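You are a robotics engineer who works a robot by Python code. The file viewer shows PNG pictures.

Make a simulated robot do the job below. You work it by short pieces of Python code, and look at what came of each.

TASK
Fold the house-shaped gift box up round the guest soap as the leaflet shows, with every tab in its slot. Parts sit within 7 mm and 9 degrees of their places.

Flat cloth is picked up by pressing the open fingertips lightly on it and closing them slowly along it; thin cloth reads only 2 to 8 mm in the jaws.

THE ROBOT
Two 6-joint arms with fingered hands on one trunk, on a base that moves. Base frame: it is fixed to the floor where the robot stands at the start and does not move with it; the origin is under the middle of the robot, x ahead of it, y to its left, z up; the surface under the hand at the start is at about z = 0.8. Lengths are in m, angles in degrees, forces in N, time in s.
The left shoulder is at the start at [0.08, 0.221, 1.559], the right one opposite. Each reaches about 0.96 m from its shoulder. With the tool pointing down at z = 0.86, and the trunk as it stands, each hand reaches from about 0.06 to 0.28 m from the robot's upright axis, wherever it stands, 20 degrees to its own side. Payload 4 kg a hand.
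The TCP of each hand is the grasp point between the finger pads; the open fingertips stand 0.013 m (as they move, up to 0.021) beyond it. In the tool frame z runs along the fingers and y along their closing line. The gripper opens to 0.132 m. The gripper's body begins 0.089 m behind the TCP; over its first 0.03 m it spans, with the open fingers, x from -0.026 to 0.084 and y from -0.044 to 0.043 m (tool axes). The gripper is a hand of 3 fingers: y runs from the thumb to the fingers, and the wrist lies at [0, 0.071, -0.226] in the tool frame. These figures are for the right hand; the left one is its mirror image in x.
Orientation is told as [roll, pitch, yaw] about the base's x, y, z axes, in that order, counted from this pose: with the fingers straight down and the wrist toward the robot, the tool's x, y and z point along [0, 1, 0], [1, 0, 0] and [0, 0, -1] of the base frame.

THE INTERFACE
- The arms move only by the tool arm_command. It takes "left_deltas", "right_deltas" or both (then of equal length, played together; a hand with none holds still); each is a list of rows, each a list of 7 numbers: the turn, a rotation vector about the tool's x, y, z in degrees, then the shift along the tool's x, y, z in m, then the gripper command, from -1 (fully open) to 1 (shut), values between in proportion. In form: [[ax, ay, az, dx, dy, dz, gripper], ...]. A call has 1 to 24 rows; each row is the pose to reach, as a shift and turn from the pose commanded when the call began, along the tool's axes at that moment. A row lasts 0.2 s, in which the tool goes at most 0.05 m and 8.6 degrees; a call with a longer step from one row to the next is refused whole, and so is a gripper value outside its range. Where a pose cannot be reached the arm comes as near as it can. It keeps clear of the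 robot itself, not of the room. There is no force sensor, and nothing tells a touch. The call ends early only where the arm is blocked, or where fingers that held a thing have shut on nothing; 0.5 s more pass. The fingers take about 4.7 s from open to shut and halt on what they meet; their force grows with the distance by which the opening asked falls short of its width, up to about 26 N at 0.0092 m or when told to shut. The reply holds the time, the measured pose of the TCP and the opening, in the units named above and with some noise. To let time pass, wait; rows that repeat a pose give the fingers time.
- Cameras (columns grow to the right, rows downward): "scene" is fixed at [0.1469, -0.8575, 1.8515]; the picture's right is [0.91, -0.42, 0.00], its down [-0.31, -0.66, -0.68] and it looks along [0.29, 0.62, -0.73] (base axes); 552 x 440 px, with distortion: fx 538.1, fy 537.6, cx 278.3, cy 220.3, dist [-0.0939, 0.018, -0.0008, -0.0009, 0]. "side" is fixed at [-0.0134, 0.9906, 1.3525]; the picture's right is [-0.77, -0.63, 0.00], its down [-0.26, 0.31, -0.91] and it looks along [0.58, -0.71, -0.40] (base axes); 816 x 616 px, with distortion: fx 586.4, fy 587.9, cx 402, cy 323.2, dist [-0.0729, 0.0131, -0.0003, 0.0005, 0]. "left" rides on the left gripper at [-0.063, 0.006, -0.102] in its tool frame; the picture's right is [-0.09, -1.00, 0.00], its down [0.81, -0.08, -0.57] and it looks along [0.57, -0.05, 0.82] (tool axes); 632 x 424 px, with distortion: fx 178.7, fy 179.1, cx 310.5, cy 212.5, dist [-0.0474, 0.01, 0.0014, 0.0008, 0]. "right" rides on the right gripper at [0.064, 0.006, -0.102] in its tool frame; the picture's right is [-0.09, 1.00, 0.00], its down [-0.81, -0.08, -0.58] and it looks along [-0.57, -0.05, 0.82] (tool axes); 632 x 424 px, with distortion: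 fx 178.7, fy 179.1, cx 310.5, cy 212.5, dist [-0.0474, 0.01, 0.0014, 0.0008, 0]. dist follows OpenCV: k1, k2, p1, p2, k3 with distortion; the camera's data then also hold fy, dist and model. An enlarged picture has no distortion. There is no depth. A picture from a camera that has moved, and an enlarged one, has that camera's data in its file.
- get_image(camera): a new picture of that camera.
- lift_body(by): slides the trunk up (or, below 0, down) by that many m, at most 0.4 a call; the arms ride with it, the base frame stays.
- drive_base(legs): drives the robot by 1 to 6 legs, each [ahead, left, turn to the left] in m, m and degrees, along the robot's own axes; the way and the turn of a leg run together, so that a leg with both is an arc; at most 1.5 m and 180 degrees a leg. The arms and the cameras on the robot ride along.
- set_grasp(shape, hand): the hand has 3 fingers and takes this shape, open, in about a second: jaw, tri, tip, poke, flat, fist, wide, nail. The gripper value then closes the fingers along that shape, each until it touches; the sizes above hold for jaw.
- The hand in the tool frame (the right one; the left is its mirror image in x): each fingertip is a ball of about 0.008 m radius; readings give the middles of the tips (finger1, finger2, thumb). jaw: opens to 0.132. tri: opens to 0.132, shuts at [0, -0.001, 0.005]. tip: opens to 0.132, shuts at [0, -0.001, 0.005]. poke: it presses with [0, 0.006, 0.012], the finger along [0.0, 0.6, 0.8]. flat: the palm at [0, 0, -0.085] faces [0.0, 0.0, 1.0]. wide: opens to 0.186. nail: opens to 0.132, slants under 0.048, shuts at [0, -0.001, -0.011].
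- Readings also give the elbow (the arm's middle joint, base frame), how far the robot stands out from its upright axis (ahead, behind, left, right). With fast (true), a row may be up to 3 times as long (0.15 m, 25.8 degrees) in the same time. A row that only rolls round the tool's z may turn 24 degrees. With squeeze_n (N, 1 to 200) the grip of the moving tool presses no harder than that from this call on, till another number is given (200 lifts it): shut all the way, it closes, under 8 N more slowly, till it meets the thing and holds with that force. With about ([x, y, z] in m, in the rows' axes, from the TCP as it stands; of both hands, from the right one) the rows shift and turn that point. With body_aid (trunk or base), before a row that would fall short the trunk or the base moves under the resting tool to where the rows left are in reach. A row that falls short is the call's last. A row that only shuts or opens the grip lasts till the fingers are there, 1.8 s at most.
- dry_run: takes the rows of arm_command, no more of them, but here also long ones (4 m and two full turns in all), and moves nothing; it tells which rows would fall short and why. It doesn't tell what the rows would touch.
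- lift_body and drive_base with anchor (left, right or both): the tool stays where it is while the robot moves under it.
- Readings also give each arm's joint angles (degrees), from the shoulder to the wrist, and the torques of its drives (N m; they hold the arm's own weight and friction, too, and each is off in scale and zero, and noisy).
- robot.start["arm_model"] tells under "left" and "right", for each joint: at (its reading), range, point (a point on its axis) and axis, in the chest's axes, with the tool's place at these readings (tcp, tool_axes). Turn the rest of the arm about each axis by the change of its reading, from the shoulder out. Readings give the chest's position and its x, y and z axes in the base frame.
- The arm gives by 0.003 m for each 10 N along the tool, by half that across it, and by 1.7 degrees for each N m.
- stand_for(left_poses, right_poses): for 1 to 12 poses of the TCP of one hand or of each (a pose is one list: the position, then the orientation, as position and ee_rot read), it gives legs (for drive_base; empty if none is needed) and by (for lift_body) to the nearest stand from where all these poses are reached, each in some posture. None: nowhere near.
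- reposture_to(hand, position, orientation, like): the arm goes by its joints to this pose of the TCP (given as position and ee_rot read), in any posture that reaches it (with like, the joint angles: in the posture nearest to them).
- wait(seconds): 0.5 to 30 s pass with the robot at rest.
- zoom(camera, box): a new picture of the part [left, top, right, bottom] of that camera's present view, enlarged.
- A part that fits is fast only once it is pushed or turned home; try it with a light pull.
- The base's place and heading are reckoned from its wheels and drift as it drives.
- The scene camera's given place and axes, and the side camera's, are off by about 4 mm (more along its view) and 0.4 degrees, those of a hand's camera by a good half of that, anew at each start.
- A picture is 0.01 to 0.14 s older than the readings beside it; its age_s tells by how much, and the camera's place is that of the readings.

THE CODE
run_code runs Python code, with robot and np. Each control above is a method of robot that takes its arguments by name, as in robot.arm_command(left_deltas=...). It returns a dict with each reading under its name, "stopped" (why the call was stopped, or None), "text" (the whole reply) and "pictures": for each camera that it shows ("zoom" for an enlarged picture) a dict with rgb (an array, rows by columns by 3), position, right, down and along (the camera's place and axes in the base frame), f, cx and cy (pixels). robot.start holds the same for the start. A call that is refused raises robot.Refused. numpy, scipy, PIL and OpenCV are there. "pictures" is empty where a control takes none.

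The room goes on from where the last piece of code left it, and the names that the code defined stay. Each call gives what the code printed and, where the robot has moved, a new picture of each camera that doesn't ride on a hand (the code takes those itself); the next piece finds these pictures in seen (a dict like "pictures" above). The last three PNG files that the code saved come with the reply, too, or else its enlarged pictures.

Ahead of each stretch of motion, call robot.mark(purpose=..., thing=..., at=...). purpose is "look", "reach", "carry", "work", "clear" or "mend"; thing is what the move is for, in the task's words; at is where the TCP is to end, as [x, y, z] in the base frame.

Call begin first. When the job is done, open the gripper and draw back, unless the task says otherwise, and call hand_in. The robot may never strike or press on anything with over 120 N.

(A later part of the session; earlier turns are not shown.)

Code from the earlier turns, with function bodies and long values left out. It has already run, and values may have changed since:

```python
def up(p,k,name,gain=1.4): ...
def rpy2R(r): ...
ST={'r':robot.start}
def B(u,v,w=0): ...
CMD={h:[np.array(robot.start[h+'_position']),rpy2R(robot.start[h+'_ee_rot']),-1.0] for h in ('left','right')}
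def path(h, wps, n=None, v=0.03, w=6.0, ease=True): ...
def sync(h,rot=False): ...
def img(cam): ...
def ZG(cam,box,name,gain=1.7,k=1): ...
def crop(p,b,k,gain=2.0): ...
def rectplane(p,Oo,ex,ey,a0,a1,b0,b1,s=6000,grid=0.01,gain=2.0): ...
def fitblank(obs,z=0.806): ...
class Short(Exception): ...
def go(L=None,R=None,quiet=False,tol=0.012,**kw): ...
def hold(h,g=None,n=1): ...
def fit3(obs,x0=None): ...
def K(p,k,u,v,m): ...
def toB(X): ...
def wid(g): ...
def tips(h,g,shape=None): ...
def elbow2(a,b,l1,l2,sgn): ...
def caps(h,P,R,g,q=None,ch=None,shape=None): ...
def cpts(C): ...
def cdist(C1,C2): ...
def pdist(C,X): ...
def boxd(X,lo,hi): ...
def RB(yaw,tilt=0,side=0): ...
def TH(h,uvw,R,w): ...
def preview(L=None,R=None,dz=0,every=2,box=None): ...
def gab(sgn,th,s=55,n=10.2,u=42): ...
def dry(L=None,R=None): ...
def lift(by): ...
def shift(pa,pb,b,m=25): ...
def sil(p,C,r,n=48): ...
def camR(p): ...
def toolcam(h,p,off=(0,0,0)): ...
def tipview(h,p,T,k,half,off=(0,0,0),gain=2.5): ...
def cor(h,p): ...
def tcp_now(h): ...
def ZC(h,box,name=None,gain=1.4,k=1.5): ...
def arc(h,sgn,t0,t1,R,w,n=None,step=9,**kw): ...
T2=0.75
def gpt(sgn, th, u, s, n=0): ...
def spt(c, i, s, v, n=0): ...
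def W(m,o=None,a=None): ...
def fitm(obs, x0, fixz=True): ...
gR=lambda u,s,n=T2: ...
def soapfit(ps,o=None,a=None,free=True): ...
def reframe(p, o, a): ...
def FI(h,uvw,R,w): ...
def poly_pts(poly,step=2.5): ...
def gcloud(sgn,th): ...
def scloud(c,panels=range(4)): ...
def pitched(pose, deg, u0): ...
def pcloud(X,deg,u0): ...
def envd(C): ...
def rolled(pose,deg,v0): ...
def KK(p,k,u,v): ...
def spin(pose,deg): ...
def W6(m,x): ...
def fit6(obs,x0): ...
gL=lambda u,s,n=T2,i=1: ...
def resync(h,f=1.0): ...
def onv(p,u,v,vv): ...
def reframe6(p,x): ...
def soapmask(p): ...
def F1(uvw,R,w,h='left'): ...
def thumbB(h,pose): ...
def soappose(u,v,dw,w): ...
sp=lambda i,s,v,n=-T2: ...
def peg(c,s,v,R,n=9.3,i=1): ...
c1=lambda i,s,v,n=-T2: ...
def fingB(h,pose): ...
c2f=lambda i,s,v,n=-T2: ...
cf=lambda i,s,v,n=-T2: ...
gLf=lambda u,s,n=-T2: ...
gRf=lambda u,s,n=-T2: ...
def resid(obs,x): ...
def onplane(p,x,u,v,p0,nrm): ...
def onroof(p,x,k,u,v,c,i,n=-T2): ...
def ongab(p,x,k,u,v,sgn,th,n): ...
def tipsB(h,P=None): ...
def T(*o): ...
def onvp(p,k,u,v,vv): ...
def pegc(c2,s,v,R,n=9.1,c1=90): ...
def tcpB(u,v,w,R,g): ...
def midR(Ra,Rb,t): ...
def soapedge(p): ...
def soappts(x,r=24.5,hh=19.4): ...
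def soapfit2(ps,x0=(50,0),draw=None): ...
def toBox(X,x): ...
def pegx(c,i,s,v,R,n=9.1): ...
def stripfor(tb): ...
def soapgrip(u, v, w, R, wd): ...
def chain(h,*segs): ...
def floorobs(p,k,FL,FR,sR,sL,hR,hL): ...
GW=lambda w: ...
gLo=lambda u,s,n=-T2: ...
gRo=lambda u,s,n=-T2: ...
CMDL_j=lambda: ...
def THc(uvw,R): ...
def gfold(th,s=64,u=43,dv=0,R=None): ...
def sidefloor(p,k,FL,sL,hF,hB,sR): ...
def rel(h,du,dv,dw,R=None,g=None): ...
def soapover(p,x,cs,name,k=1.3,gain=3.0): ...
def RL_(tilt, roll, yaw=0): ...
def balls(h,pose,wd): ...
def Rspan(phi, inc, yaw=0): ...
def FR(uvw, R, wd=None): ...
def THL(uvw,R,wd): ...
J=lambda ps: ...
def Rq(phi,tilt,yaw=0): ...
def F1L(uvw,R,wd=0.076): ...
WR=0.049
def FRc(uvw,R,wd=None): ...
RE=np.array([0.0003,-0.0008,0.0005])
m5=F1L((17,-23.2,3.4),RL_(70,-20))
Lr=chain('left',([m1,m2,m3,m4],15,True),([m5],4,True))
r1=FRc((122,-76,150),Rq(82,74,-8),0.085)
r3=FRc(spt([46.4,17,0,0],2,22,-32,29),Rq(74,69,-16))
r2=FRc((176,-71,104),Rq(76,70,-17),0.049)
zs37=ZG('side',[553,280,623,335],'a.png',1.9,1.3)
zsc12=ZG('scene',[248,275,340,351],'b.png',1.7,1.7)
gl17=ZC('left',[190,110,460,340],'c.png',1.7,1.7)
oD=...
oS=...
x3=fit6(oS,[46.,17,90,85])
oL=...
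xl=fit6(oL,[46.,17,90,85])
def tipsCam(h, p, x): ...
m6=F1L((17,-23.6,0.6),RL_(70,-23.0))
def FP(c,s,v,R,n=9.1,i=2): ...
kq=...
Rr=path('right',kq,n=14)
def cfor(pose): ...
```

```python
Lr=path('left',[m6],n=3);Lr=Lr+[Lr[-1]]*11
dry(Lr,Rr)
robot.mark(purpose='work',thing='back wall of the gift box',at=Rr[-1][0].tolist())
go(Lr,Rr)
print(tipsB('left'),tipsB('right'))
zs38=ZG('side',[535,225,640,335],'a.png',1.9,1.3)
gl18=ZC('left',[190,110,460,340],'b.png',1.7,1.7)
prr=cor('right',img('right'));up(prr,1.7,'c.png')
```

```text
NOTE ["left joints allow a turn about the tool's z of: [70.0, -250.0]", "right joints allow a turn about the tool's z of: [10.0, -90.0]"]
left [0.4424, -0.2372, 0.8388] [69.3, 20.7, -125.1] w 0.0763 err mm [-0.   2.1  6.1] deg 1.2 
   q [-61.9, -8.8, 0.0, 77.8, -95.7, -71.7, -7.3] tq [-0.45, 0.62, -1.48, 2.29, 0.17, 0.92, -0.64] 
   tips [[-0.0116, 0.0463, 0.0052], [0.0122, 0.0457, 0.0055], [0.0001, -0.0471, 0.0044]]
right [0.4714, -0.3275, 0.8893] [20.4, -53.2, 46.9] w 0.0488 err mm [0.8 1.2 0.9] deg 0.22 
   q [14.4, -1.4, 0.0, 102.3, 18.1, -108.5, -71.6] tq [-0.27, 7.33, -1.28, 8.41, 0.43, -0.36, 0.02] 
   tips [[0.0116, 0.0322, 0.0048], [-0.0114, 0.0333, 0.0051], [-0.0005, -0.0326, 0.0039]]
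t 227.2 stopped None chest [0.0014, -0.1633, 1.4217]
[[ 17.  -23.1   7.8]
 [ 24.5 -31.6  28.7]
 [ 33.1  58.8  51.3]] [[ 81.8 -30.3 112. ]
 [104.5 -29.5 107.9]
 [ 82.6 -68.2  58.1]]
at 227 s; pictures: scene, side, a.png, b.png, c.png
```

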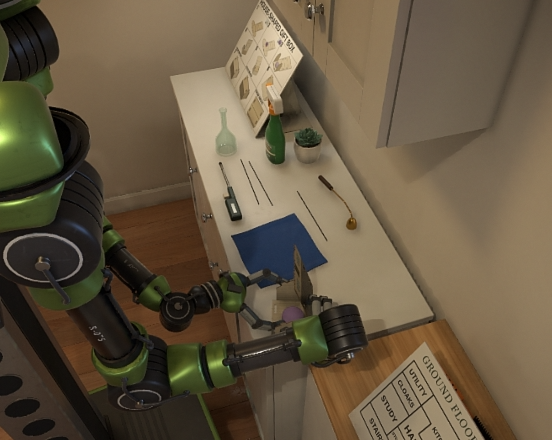

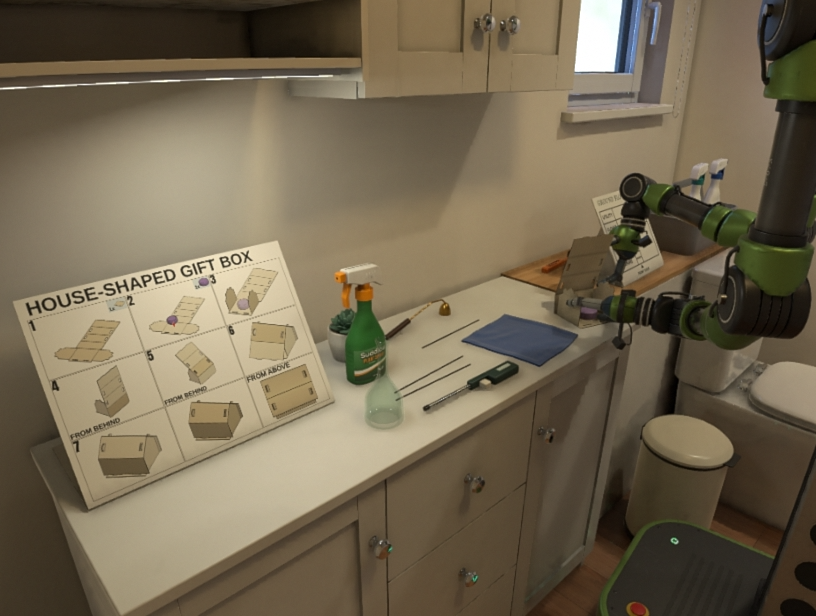

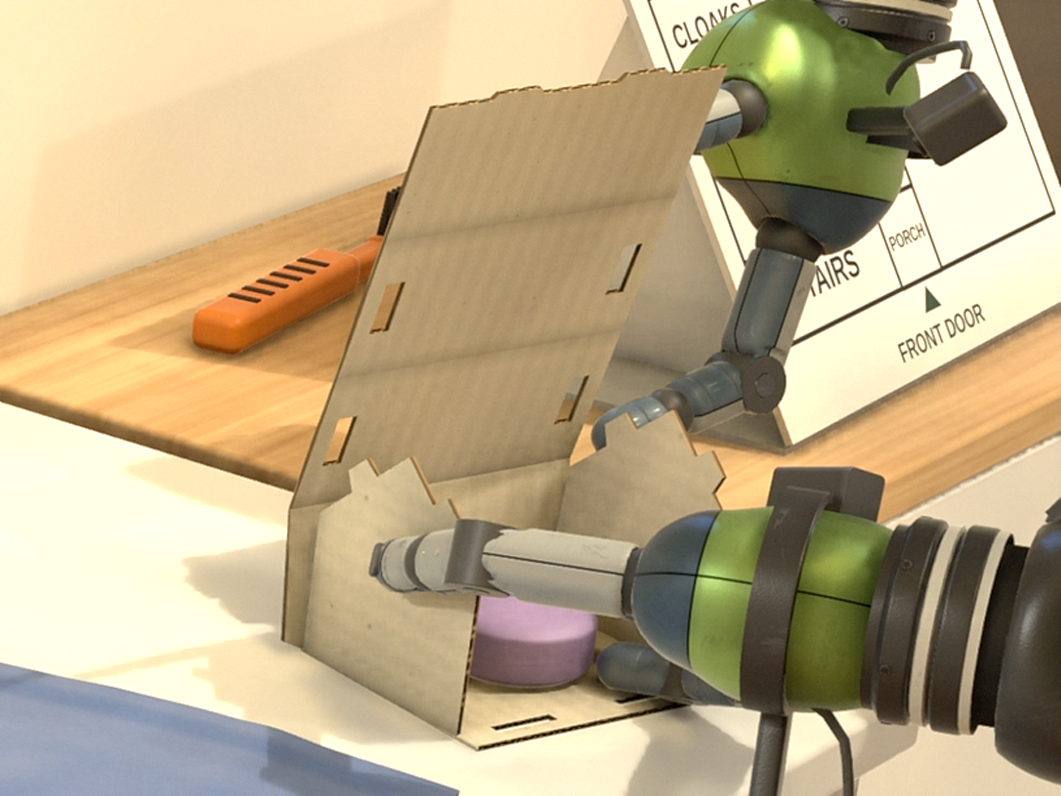

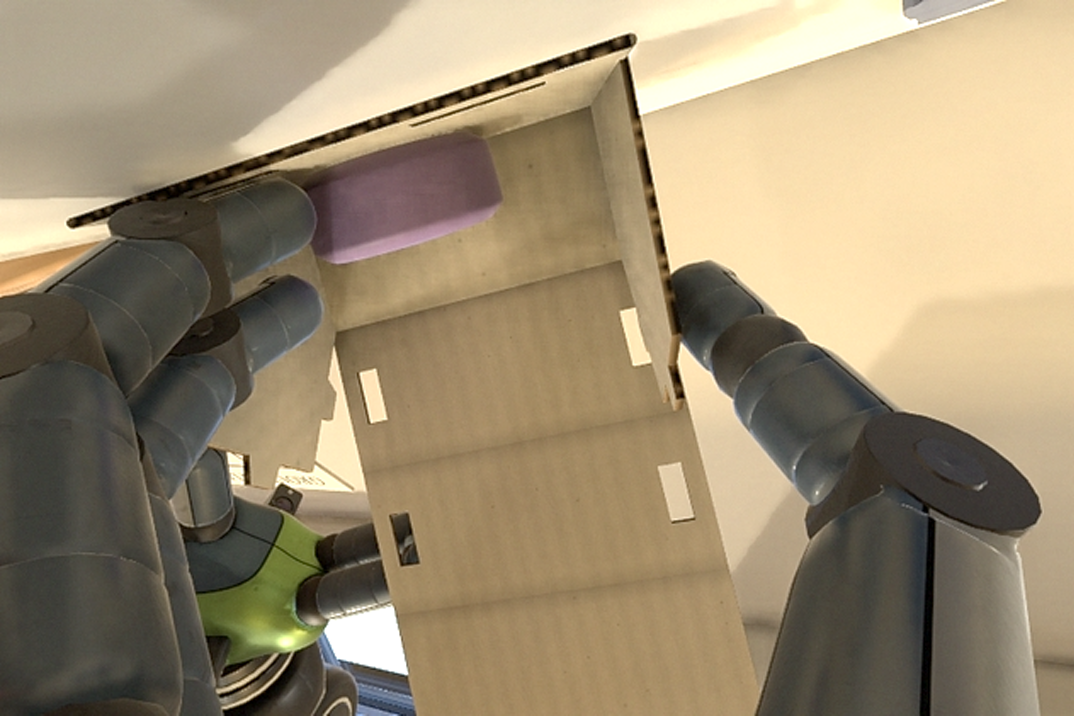

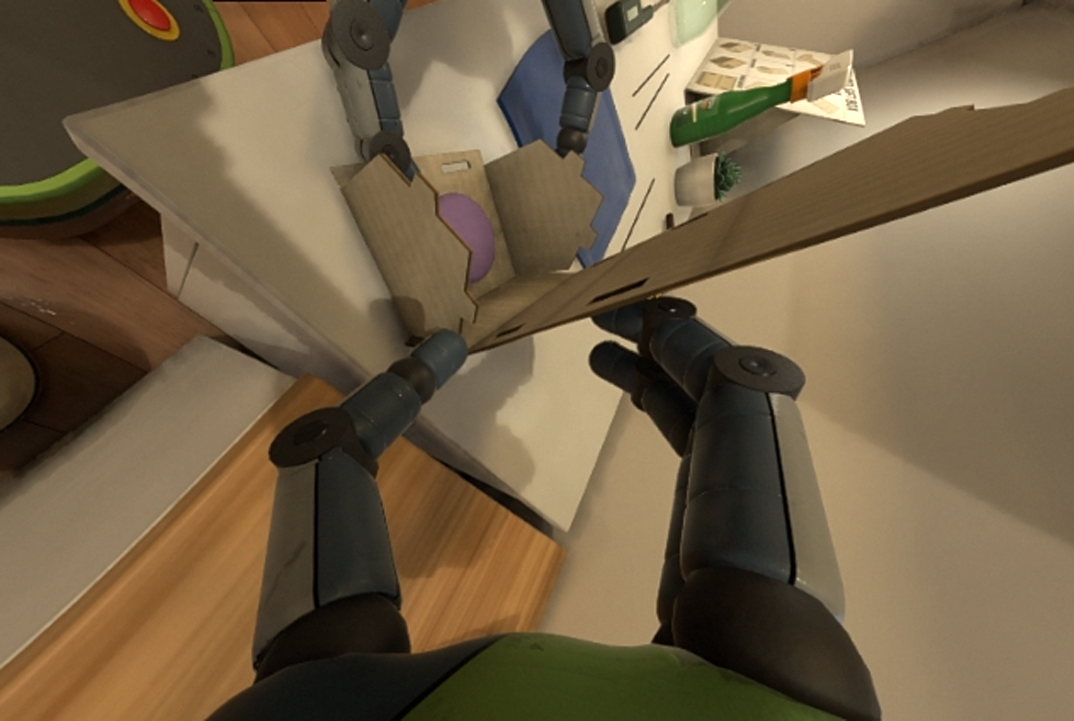

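```python
oL=[K(gl18,1.7,637,45,(0,50,0)),K(gl18,1.7,70,229,(0,-50,0)),K(gl18,1.7,619,61,(9.2,49.3,0)),K(gl18,1.7,590,106,(85.8,49.3,0)),K(gl18,1.7,671,335,gLf(9.2,48.5)),K(gl18,1.7,673,411,gLf(27.7,73)),K(gl18,1.7,373,396,cf(1,26,-47.7)),K(gl18,1.7,619,310,cf(1,16.2,44)),K(gl18,1.7,633,367,cf(1,35.5,44)),K(gl18,1.7,405,540,cf(2,26,-47.7)),K(gl18,1.7,676,492,cf(2,26,47.7)),K(gl18,1.7,335,332,cf(1,0,-56.5)),K(gl18,1.7,367,473,cf(2,0,-57.6)),K(gl18,1.7,397,614,cf(3,0,-57.6)),K(gl18,1.7,728,565,cf(3,0,57.6)),K(gl18,1.7,312,473,gRf(47.5,80.5)),K(gl18,1.7,332,420,gRf(67.3,73))]
xl=fit6(oL,[80.,30,90,85]);resid(oL,xl)
oD=sidefloor(zs38,1.3,(478,747),(524,722),(457,734),(303,650),(614,702))+[K(zs38,1.3,411,458,gLf(47.5,80.5,T2)),K(zs38,1.3,319,512,gLf(85.8,48.5,T2)),K(zs38,1.3,673,411,gRf(47.5,80.5)),K(zs38,1.3,289,509,cf(1,0,57.6)),K(zs38,1.3,340,440,cf(1,26,47.7)),K(zs38,1.3,388,307,cf(2,26,47.7)),K(zs38,1.3,571,400,cf(1,26,-47.7)),K(zs38,1.3,624,268,cf(2,26,-47.7)),K(zs38,1.3,431,108,cf(3,48.7,57.6)),K(zs38,1.3,725,68,cf(3,48.7,-57.6))]
xd=fit6(oD,[80.,30,90,85]);resid(oD,xd)
gr12=ZC('right',[170,65,400,220],'a.png',1.7,1.7)
print(tipsCam('left',gl18,xl))
```

```text
dO [-1.4 -0.3 -0.9] roll,pitch,yaw [-0.3 -0.3 -0.2] par [83.1 23.4 91.5 84.8] res 1.9
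[-1.6  0.3] [0.4 0.7] [ 1.6 -1.2] [0.7 0.2] [0.2 0.1] [-0.2 -0.3] [-0.   0.7] [0.3 0.3] [0.4 0.2] [ 0.1 -0.9] [ 0.3 -0.4] [0.1 0.5] [-1.9 -0.5] [-0.6 -0.3] [-0.2 -0.1] [0.2 0.3] [-0.1  0.4] 
dO [-6.2  2.8  7.8] roll,pitch,yaw [ 0.   0.2 -0.1] par [84.3 22.5 91.1 84.3] res 1.6
[-0.1 -1.2] [0.3 0.8] [-0.3  0.7] [-0.1 -0.7] [-0.4 -1.1] [-0.6 -0.1] [1.2 1.2] [0.  0.6] [1.5 0.2] [-1.2  0.2] [-1.6  0.3] [ 0.2 -0.4] [-0.9  0.8] [ 1.  -0.1] [ 1.  -1.1] 
[[ 18.3 -23.1   6.5]
 [ 25.9 -31.7  27.4]
 [ 34.3  58.7  50.4]]
at 227 s; pictures: a.png
```

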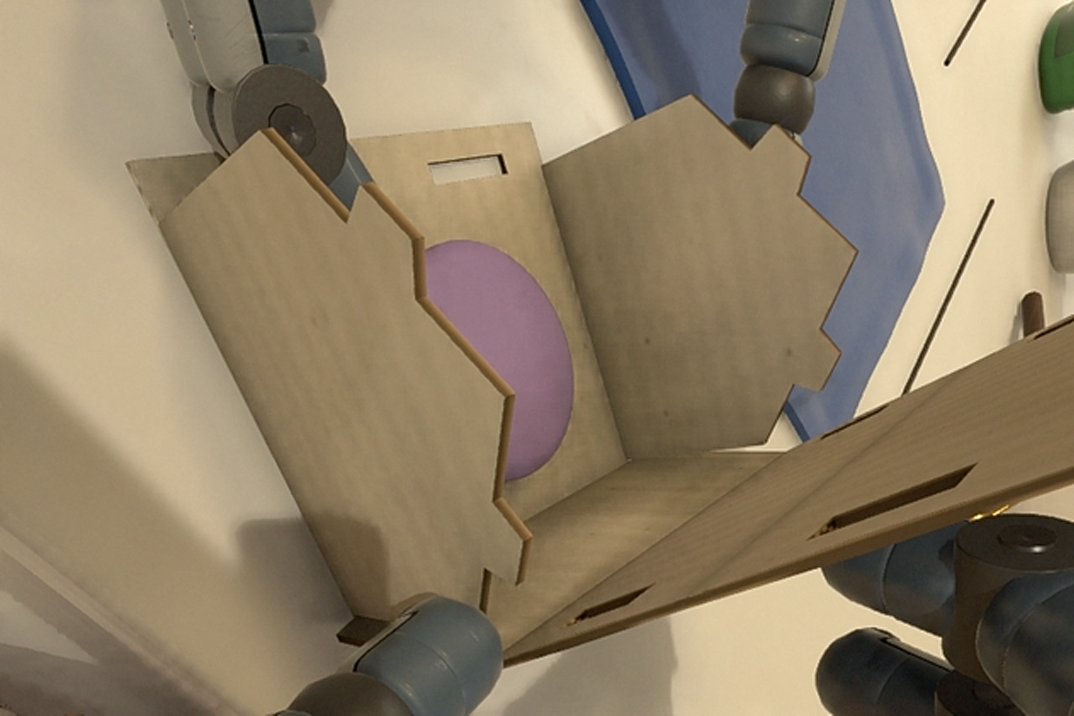

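```python
oR=[K(gr12,1.7,531,122,(0,50,0)),K(gr12,1.7,126,161,(0,-50,0)),K(gr12,1.7,467,170,(7.75,25,0)),K(gr12,1.7,542,165,(9.2,49.3,0)),K(gr12,1.7,627,459,(85.8,49.3,0)),K(gr12,1.7,159,223,(9.2,-50.7,0)),K(gr12,1.7,353,615,(85.8,-50.7,0)),K(gr12,1.7,260,131,gRf(9.2,48.5,T2)),K(gr12,1.7,505,399,gRf(47.5,80.5,T2)),K(gr12,1.7,522,542,gRf(67.3,73,T2)),K(gr12,1.7,413,240,gRf(27.7,73,T2)),K(gr12,1.7,692,96,gLf(9.2,48.5)),K(gr12,1.7,854,253,gLf(47.5,80.5)),K(gr12,1.7,766,442,gLf(85.8,48.5)),K(gr12,1.7,611,605,cf(1,26,-47.7)),K(gr12,1.7,893,501,cf(2,26,-47.7))]
xr=fit6(oR,[83,23,91,85.]);resid(oR,xr)
tc=tipsCam('right',gr12,xr);print(tc)
cm=balls('right',CMD['right'],WR);print(cm)
eT=tc[2]-cm[2];eF=tc[0]-cm[1];print(eT,eF)
```

```text
dO [ 2.1 -3.1  0.8] roll,pitch,yaw [-0.2 -0.1  0.3] par [85.5 21.1 89.8 84.3] res 3.0
[-1.   0.3] [3.  0.3] [ 1.2 -0.9] [-1.2  0.1] [-0.7  0.3] [-0.9  0. ] [0.5 0.3] [-0.1 -0.6] [ 0.3 -0.2] [1.1 0.6] [-0.9 -0. ] [-0.5 -0.7] [ 1.2 -0.7] [-1.4  0.9] [-1.9  0.5] [ 0.4 -0. ] 
[[ 80.7 -29.9 111.2]
 [103.3 -29.2 107.1]
 [ 81.1 -67.7  57.2]]
[[104.7 -31.4 106.3]
 [ 81.2 -31.4 111.3]
 [ 81.9 -69.8  56.9]]
[-0.8  2.1  0.3] [-0.5  1.5 -0.1]
at 227 s; pictures: none, as the robot has not moved
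```

```python
k1=FR((74.5,-31.6,111.1),Rq(76,57));k2=FR((65.7,-32.8,110.6),Rq(78,66))
Rr=path('right',[k1,k2],n=6)
print([balls('right',p_,WR)[2].tolist() for p_ in Rr])
robot.mark(purpose='work',thing='back wall and right gable of the gift box',at=Rr[-1][0].tolist())
go(R=Rr)
print(tipsB('left'),tipsB('right'))
zs39=ZG('side',[535,225,640,335],'a.png',1.9,1.3)
gl19=ZC('left',[190,110,460,340],'b.png',1.9,1.7)
gr13=ZC('right',[150,65,400,240],'c.png',1.7,1.7)
```

```text
[[78.1, -69.2, 56.3], [72.0, -67.5, 55.0], [68.8, -65.2, 53.4], [66.4, -63.0, 51.9], [65.2, -61.1, 50.5], [65.1, -60.4, 50.0]]
NOTE ["right joints allow a turn about the tool's z of: [20.0, -90.0]"]
right [0.4559, -0.3187, 0.8856] [28.0, -63.2, 38.3] w 0.0489 err mm [-1.7 -0.4  1.7] deg 0.22 
   q [18.5, -5.8, 0.0, 101.2, 28.1, -102.0, -74.9] tq [0.01, 5.49, -0.92, 8.01, 0.59, -0.16, -0.07] 
   tips [[0.0116, 0.0322, 0.0048], [-0.0114, 0.0333, 0.0051], [-0.0005, -0.0326, 0.0039]]
t 228.7 stopped None chest [0.0012, -0.1633, 1.4217]
[[ 16.8 -23.    8. ]
 [ 24.3 -31.5  28.9]
 [ 32.9  58.9  51.5]] [[ 64.8 -34.2 112.1]
 [ 87.5 -33.5 108.1]
 [ 64.2 -61.4  52. ]]
at 229 s; pictures: scene, side, a.png, b.png, c.png
```

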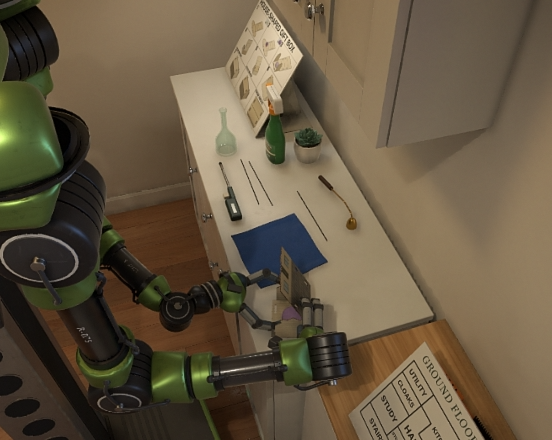

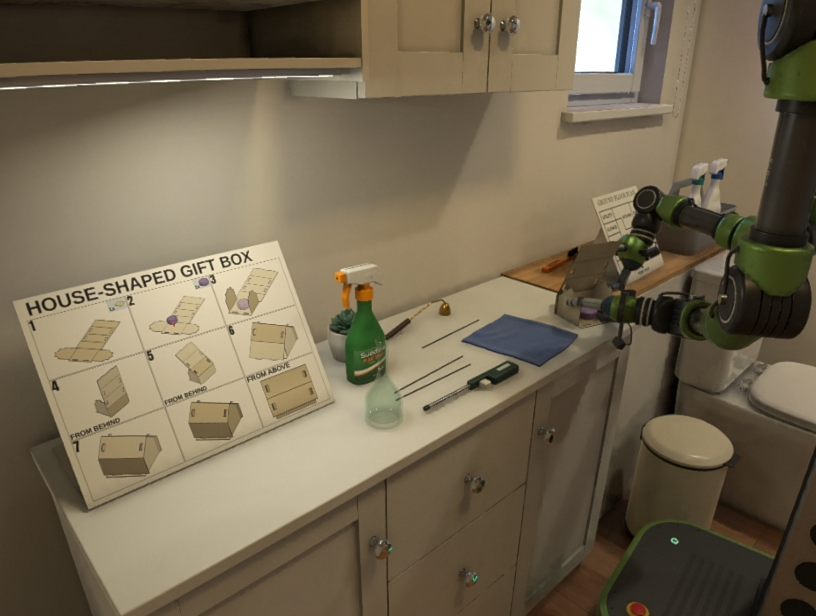

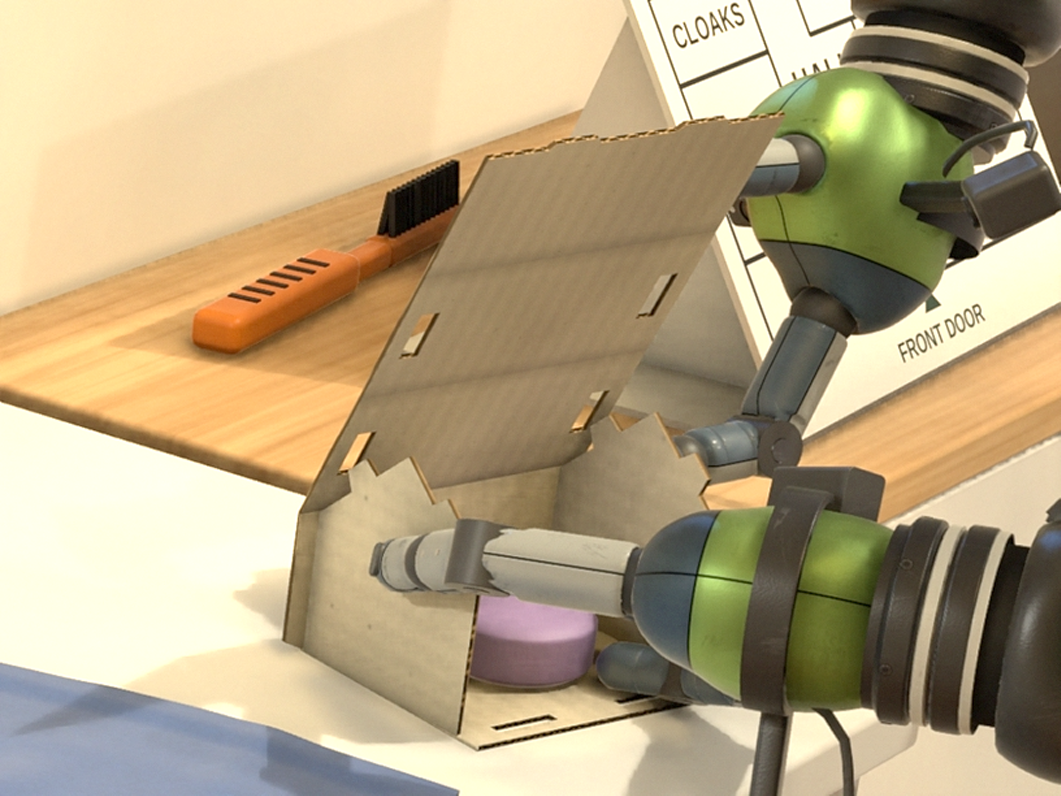

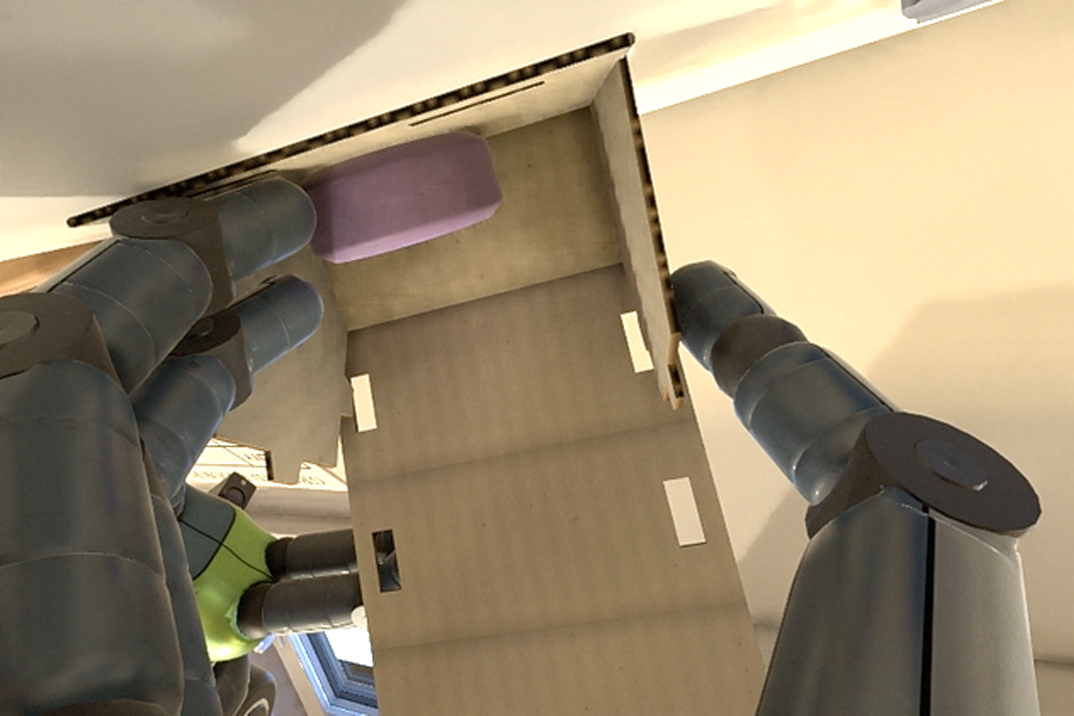

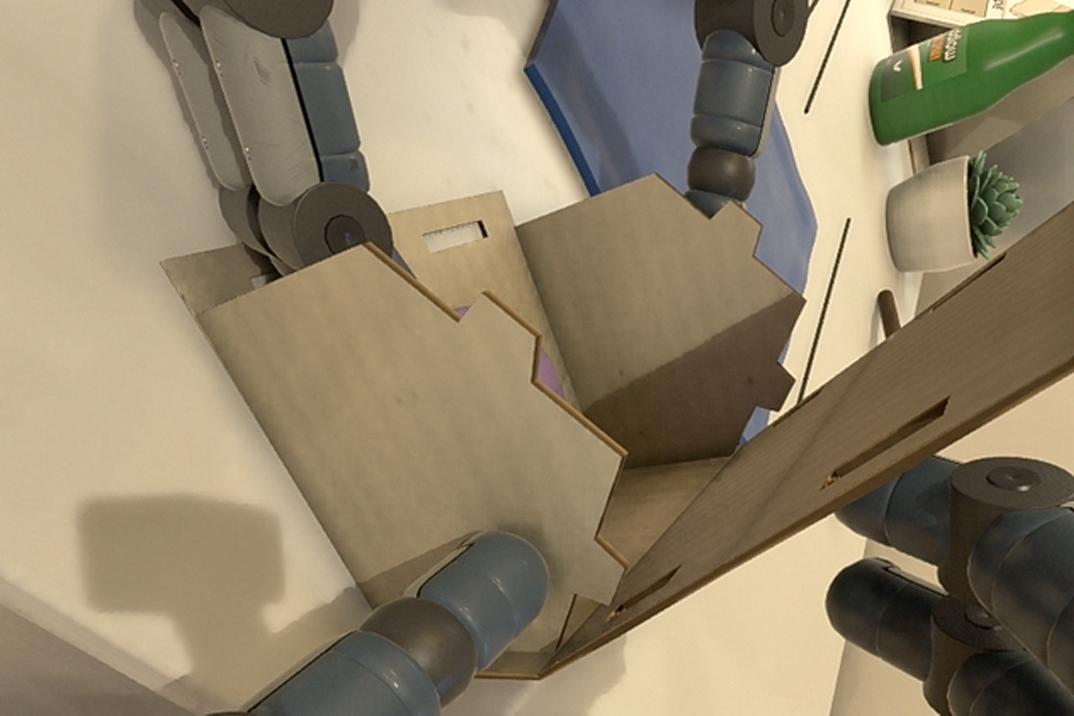

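```python
oL=[K(gl19,1.7,636,44,(0,50,0)),K(gl19,1.7,70,228,(0,-50,0)),K(gl19,1.7,618,60,(9.2,49.3,0)),K(gl19,1.7,589,105,(85.8,49.3,0)),K(gl19,1.7,671,334,gLf(9.2,48.5)),K(gl19,1.7,673,410,gLf(27.7,73)),K(gl19,1.7,368,374,cf(1,16.2,-44)),K(gl19,1.7,377,429,cf(1,35.5,-44)),K(gl19,1.7,620,313,cf(1,16.2,44)),K(gl19,1.7,634,373,cf(1,35.5,44)),K(gl19,1.7,387,561,cf(2,26,-47.7)),K(gl19,1.7,685,512,cf(2,26,47.7)),K(gl19,1.7,349,489,cf(2,0,-57.6)),K(gl19,1.7,372,654,cf(3,0,-57.6)),K(gl19,1.7,748,598,cf(3,0,57.6)),K(gl19,1.7,335,468,gRf(47.5,80.5)),K(gl19,1.7,353,418,gRf(67.3,73)),K(gl19,1.7,298,481,gRf(27.7,73))]
xl=fit6(oL,[80.,30,90,85]);resid(oL,xl)
oR=[K(gr13,1.7,502,190,(0,50,0)),K(gr13,1.7,161,263,(0,-50,0)),K(gr13,1.7,455,236,(7.75,25,0)),K(gr13,1.7,514,227,(9.2,49.3,0)),K(gr13,1.7,195,317,(9.2,-50.7,0)),K(gr13,1.7,361,246,gRf(9.2,48.5,T2)),K(gr13,1.7,621,457,gRf(47.5,80.5,T2)),K(gr13,1.7,623,568,gRf(67.3,73,T2)),K(gr13,1.7,535,338,gRf(27.7,73,T2)),K(gr13,1.7,655,174,gLf(9.2,48.5)),K(gr13,1.7,803,299,gLf(47.5,80.5)),K(gr13,1.7,792,382,gLf(67.3,73)),K(gr13,1.7,642,596,cf(1,26,-47.7)),K(gr13,1.7,887,444,cf(2,26,-47.7))]
xr=fit6(oR,[83,23,91,85.]);resid(oR,xr)
oD=sidefloor(zs39,1.3,(478,747),(524,722),(457,734),(303,650),(614,702))+[K(zs39,1.3,411,458,gLf(47.5,80.5,T2)),K(zs39,1.3,654,412,gRf(47.5,80.5)),K(zs39,1.3,301,513,cf(1,0,57.6)),K(zs39,1.3,357,453,cf(1,26,47.7)),K(zs39,1.3,419,335,cf(2,26,47.7)),K(zs39,1.3,589,412,cf(1,26,-47.7)),K(zs39,1.3,657,296,cf(2,26,-47.7)),K(zs39,1.3,487,157,cf(3,48.7,57.6)),K(zs39,1.3,785,114,cf(3,48.7,-57.6))]
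xd=fit6(oD,[80.,30,90,85])
print(tipsCam('right',gr13,xr))
gl20=ZC('left',[245,190,385,270],'a.png',2.2,1.7)
```

```text
dO [-1.3 -0.1 -1. ] roll,pitch,yaw [-0.3 -0.3 -0.5] par [89.4 26.5 91.4 90.7] res 2.5
[-1.5  0.3] [0.5 0.9] [ 1.7 -1.2] [0.3 0.6] [ 0.1 -0.7] [-0.4 -1. ] [-0.2  0.4] [-0.3  0.7] [0.4 0.5] [1.2 0.2] [-0.2  0.7] [ 0.3 -0.5] [-1.1 -1.7] [-0.5 -1.5] [-0.9  0.8] [1.2 0.3] [-0.6 -1. ] [-0.3  2.5] 
dO [ 1.7 -4.1  0.5] roll,pitch,yaw [ 0.  -0.2  0.3] par [91.4 24.  89.7 90.7] res 1.8
[-0.8  0.5] [ 1.8 -0.2] [0.5 0.1] [-0.8 -0.1] [-1.2 -0.1] [-0.4 -0.2] [0.7 0.1] [0.8 0.8] [-0.5 -0.7] [-1.2 -0.6] [0.9 1. ] [ 0.8 -0.2] [ 0.1 -0.8] [-0.6  0.6] 
dO [-6.9  3.4  8.2] roll,pitch,yaw [-0.   0.3 -0.2] par [90.5 25.2 91.4 89.9] res 1.5
[[ 64.7 -30.5 111.9]
 [ 87.3 -29.9 107.8]
 [ 63.7 -57.7  51.8]]
at 229 s; pictures: a.png
```

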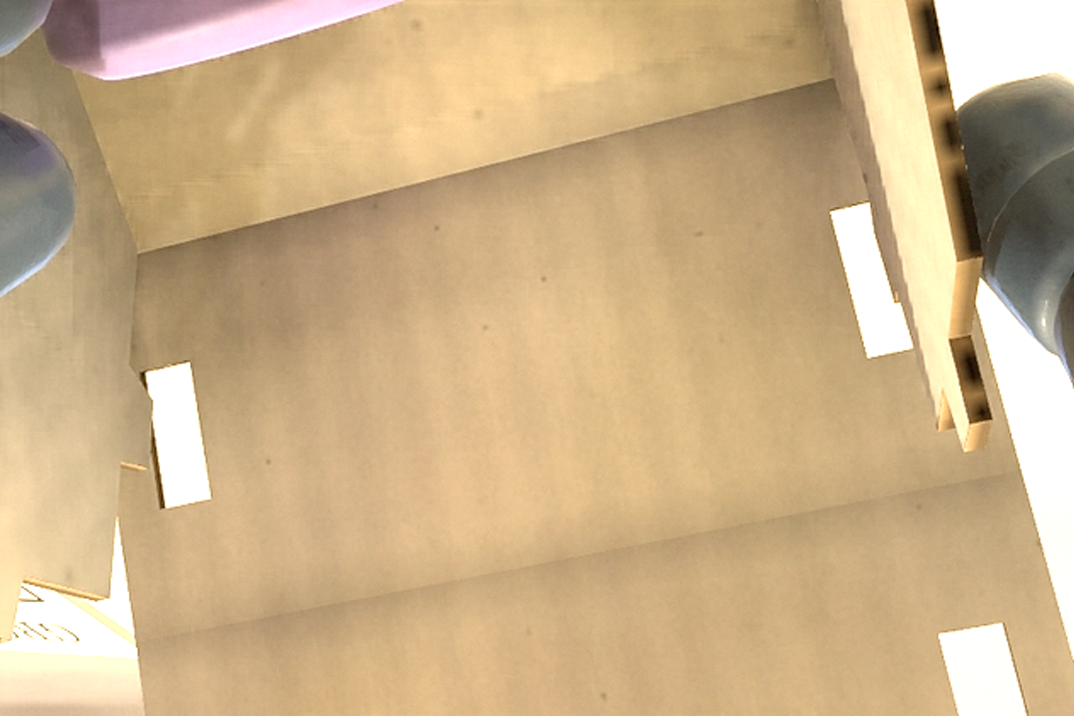

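```python
EO=np.array([-1,0,1.3])
def FQ(c,s,v,R,n=8.4): return FR(spt(list(c)+[0]*(4-len(c)),2,s,v,n)-EO,R)
k1=FQ((90,29.5),14,-31.6,Rq(80,66));k2=FQ((90,43),13,-31.7,Rq(88,66))
Rr=path('right',[k1,k2],n=6)
print([balls('right',p_,WR)[2].tolist() for p_ in Rr])
robot.mark(purpose='work',thing='roof of the gift box',at=Rr[-1][0].tolist())
go(R=Rr)
print(tipsB('left'),tipsB('right'))
zs40=ZG('side',[545,250,640,335],'a.png',1.9,1.3)
gl21=ZC('left',[190,110,460,340],'b.png',2.0,1.7)
gr14=ZC('right',[130,45,400,240],'c.png',1.7,1.7)
```

```text
[[64.8, -59.7, 49.3], [64.1, -58.9, 47.7], [63.2, -58.5, 45.9], [62.0, -58.4, 43.9], [60.6, -58.9, 41.9], [59.9, -59.3, 41.0]]
NOTE ["right joints allow a turn about the tool's z of: [40.0, -80.0]"]
right [0.4473, -0.313, 0.8777] [4.8, -65.9, 59.4] w 0.0497 err mm [-1.2 -0.4  2.2] deg 0.1 
   q [17.4, -11.3, 0.0, 105.5, 26.0, -91.5, -79.3] tq [-0.4, 3.53, -0.89, 7.74, 0.25, -0.12, 0.01] 
   tips [[0.0123, 0.0325, 0.0053], [-0.0114, 0.0333, 0.0051], [0.0001, -0.0347, 0.0044]]
t 230.4 stopped None chest [0.001, -0.1631, 1.4217]
[[ 16.7 -22.9   8. ]
 [ 24.2 -31.4  28.9]
 [ 32.9  59.   51.5]] [[ 48.8 -32.3 102.8]
 [ 72.5 -32.2 102.8]
 [ 58.9 -60.5  41.4]]
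at 230 s; pictures: scene, side, a.png, b.png, c.png
```

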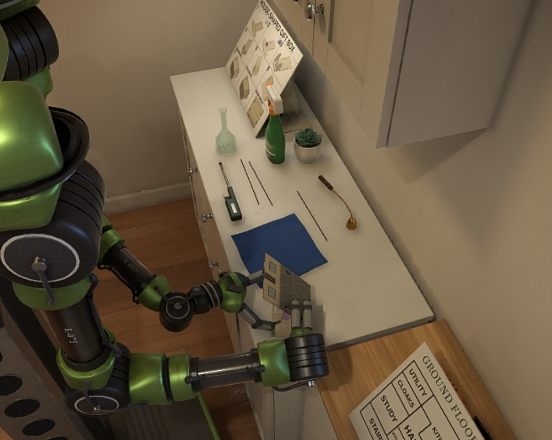

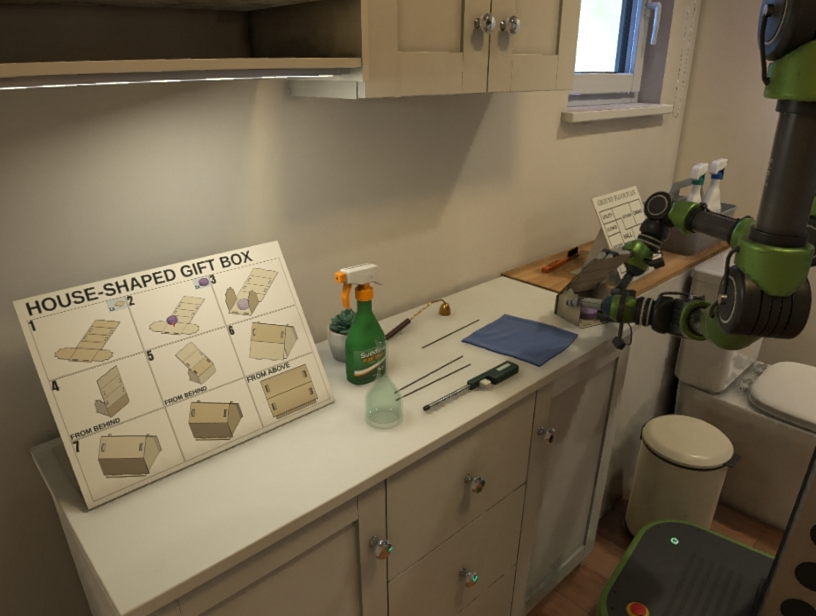

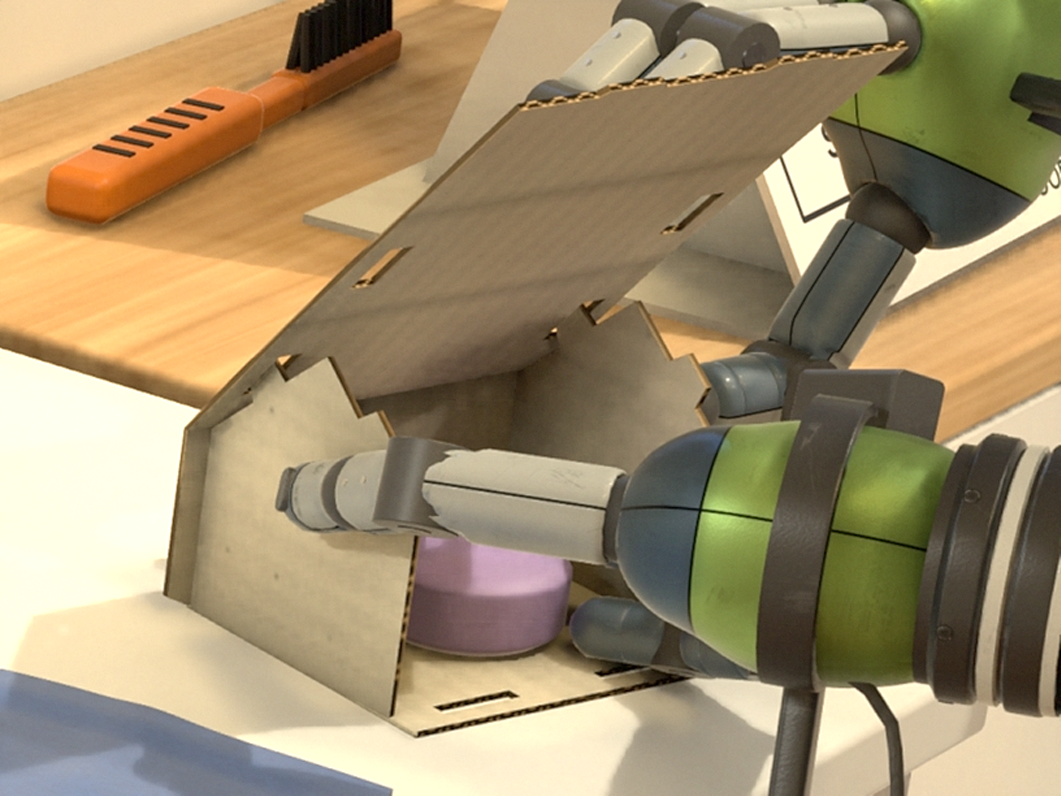

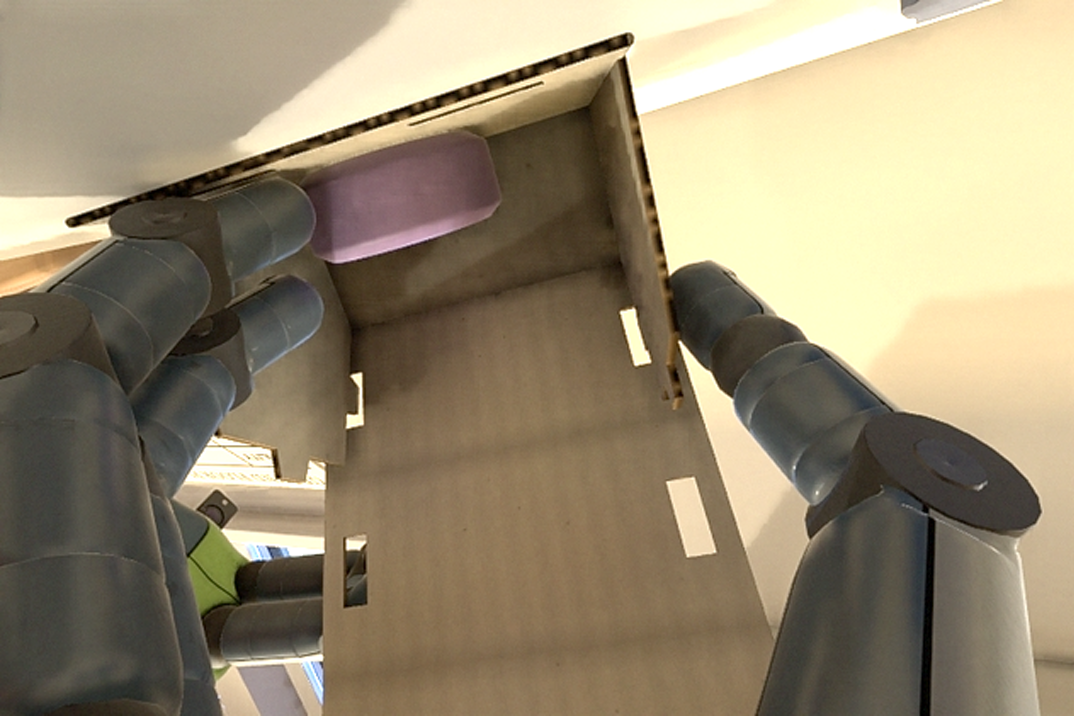

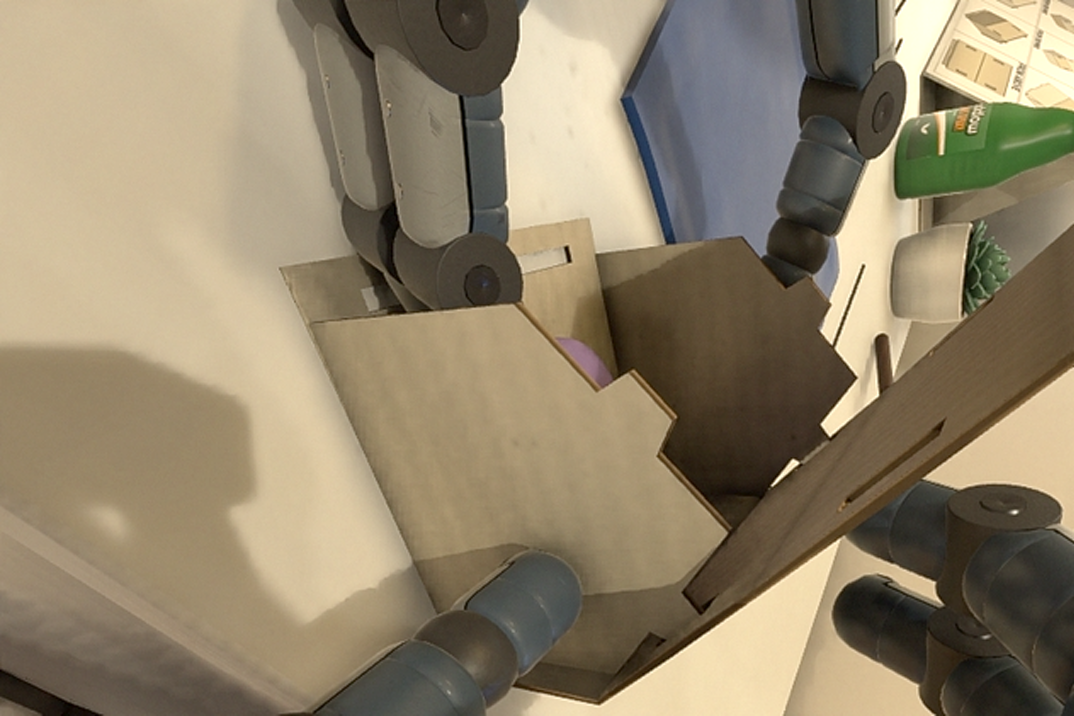

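```python
EO=np.array([-1.3,0,1.8])
k1=FQ((90,50,4),12.5,-32,Rq(90,65));k2=FQ((90,50,21),11.5,-32,Rq(90,63.5))
Rr=path('right',[k1,k2],n=5)
print([balls('right',p_,WR)[1:].tolist() for p_ in Rr])
robot.mark(purpose='work',thing='roof of the gift box',at=Rr[-1][0].tolist())
go(R=Rr)
print(tipsB('left'),tipsB('right'))
zs41=ZG('side',[545,250,640,335],'a.png',1.9,1.3)
gl22=ZC('left',[170,110,480,380],'b.png',2.0,1.7)
prr=cor('right',img('right'));up(prr,1.7,'c.png')
```

```text
[[[48.5, -31.7, 99.3], [58.9, -59.5, 39.6]], [[45.8, -31.8, 96.6], [57.0, -60.0, 37.3]], [[43.3, -32.0, 94.4], [55.3, -60.7, 35.5]], [[41.4, -32.0, 92.8], [53.4, -61.6, 34.4]], [[40.6, -32.0, 92.2], [52.6, -62.1, 34.0]]]
NOTE ["right joints allow a turn about the tool's z of: [40.0, -60.0]"]
right [0.4408, -0.3103, 0.8701] [-0.1, -63.6, 63.6] w 0.05 err mm [ 0.5 -0.1  2. ] deg 0.22 
   q [15.9, -13.4, 0.0, 107.3, 23.2, -89.2, -78.6] tq [-0.6, 1.23, -1.44, 6.99, -0.04, -0.56, -0.35] 
   tips [[0.0123, 0.0325, 0.0053], [-0.0114, 0.0333, 0.0051], [0.0001, -0.0347, 0.0044]]
t 232.0 stopped None chest [0.0012, -0.1632, 1.4217]
[[ 16.7 -22.9   8. ]
 [ 24.2 -31.4  28.9]
 [ 32.9  59.   51.5]] [[ 40.9 -31.6  94. ]
 [ 64.6 -31.5  94.9]
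 [ 53.  -62.3  34.3]]
at 232 s; pictures: scene, side, a.png, b.png, c.png
```

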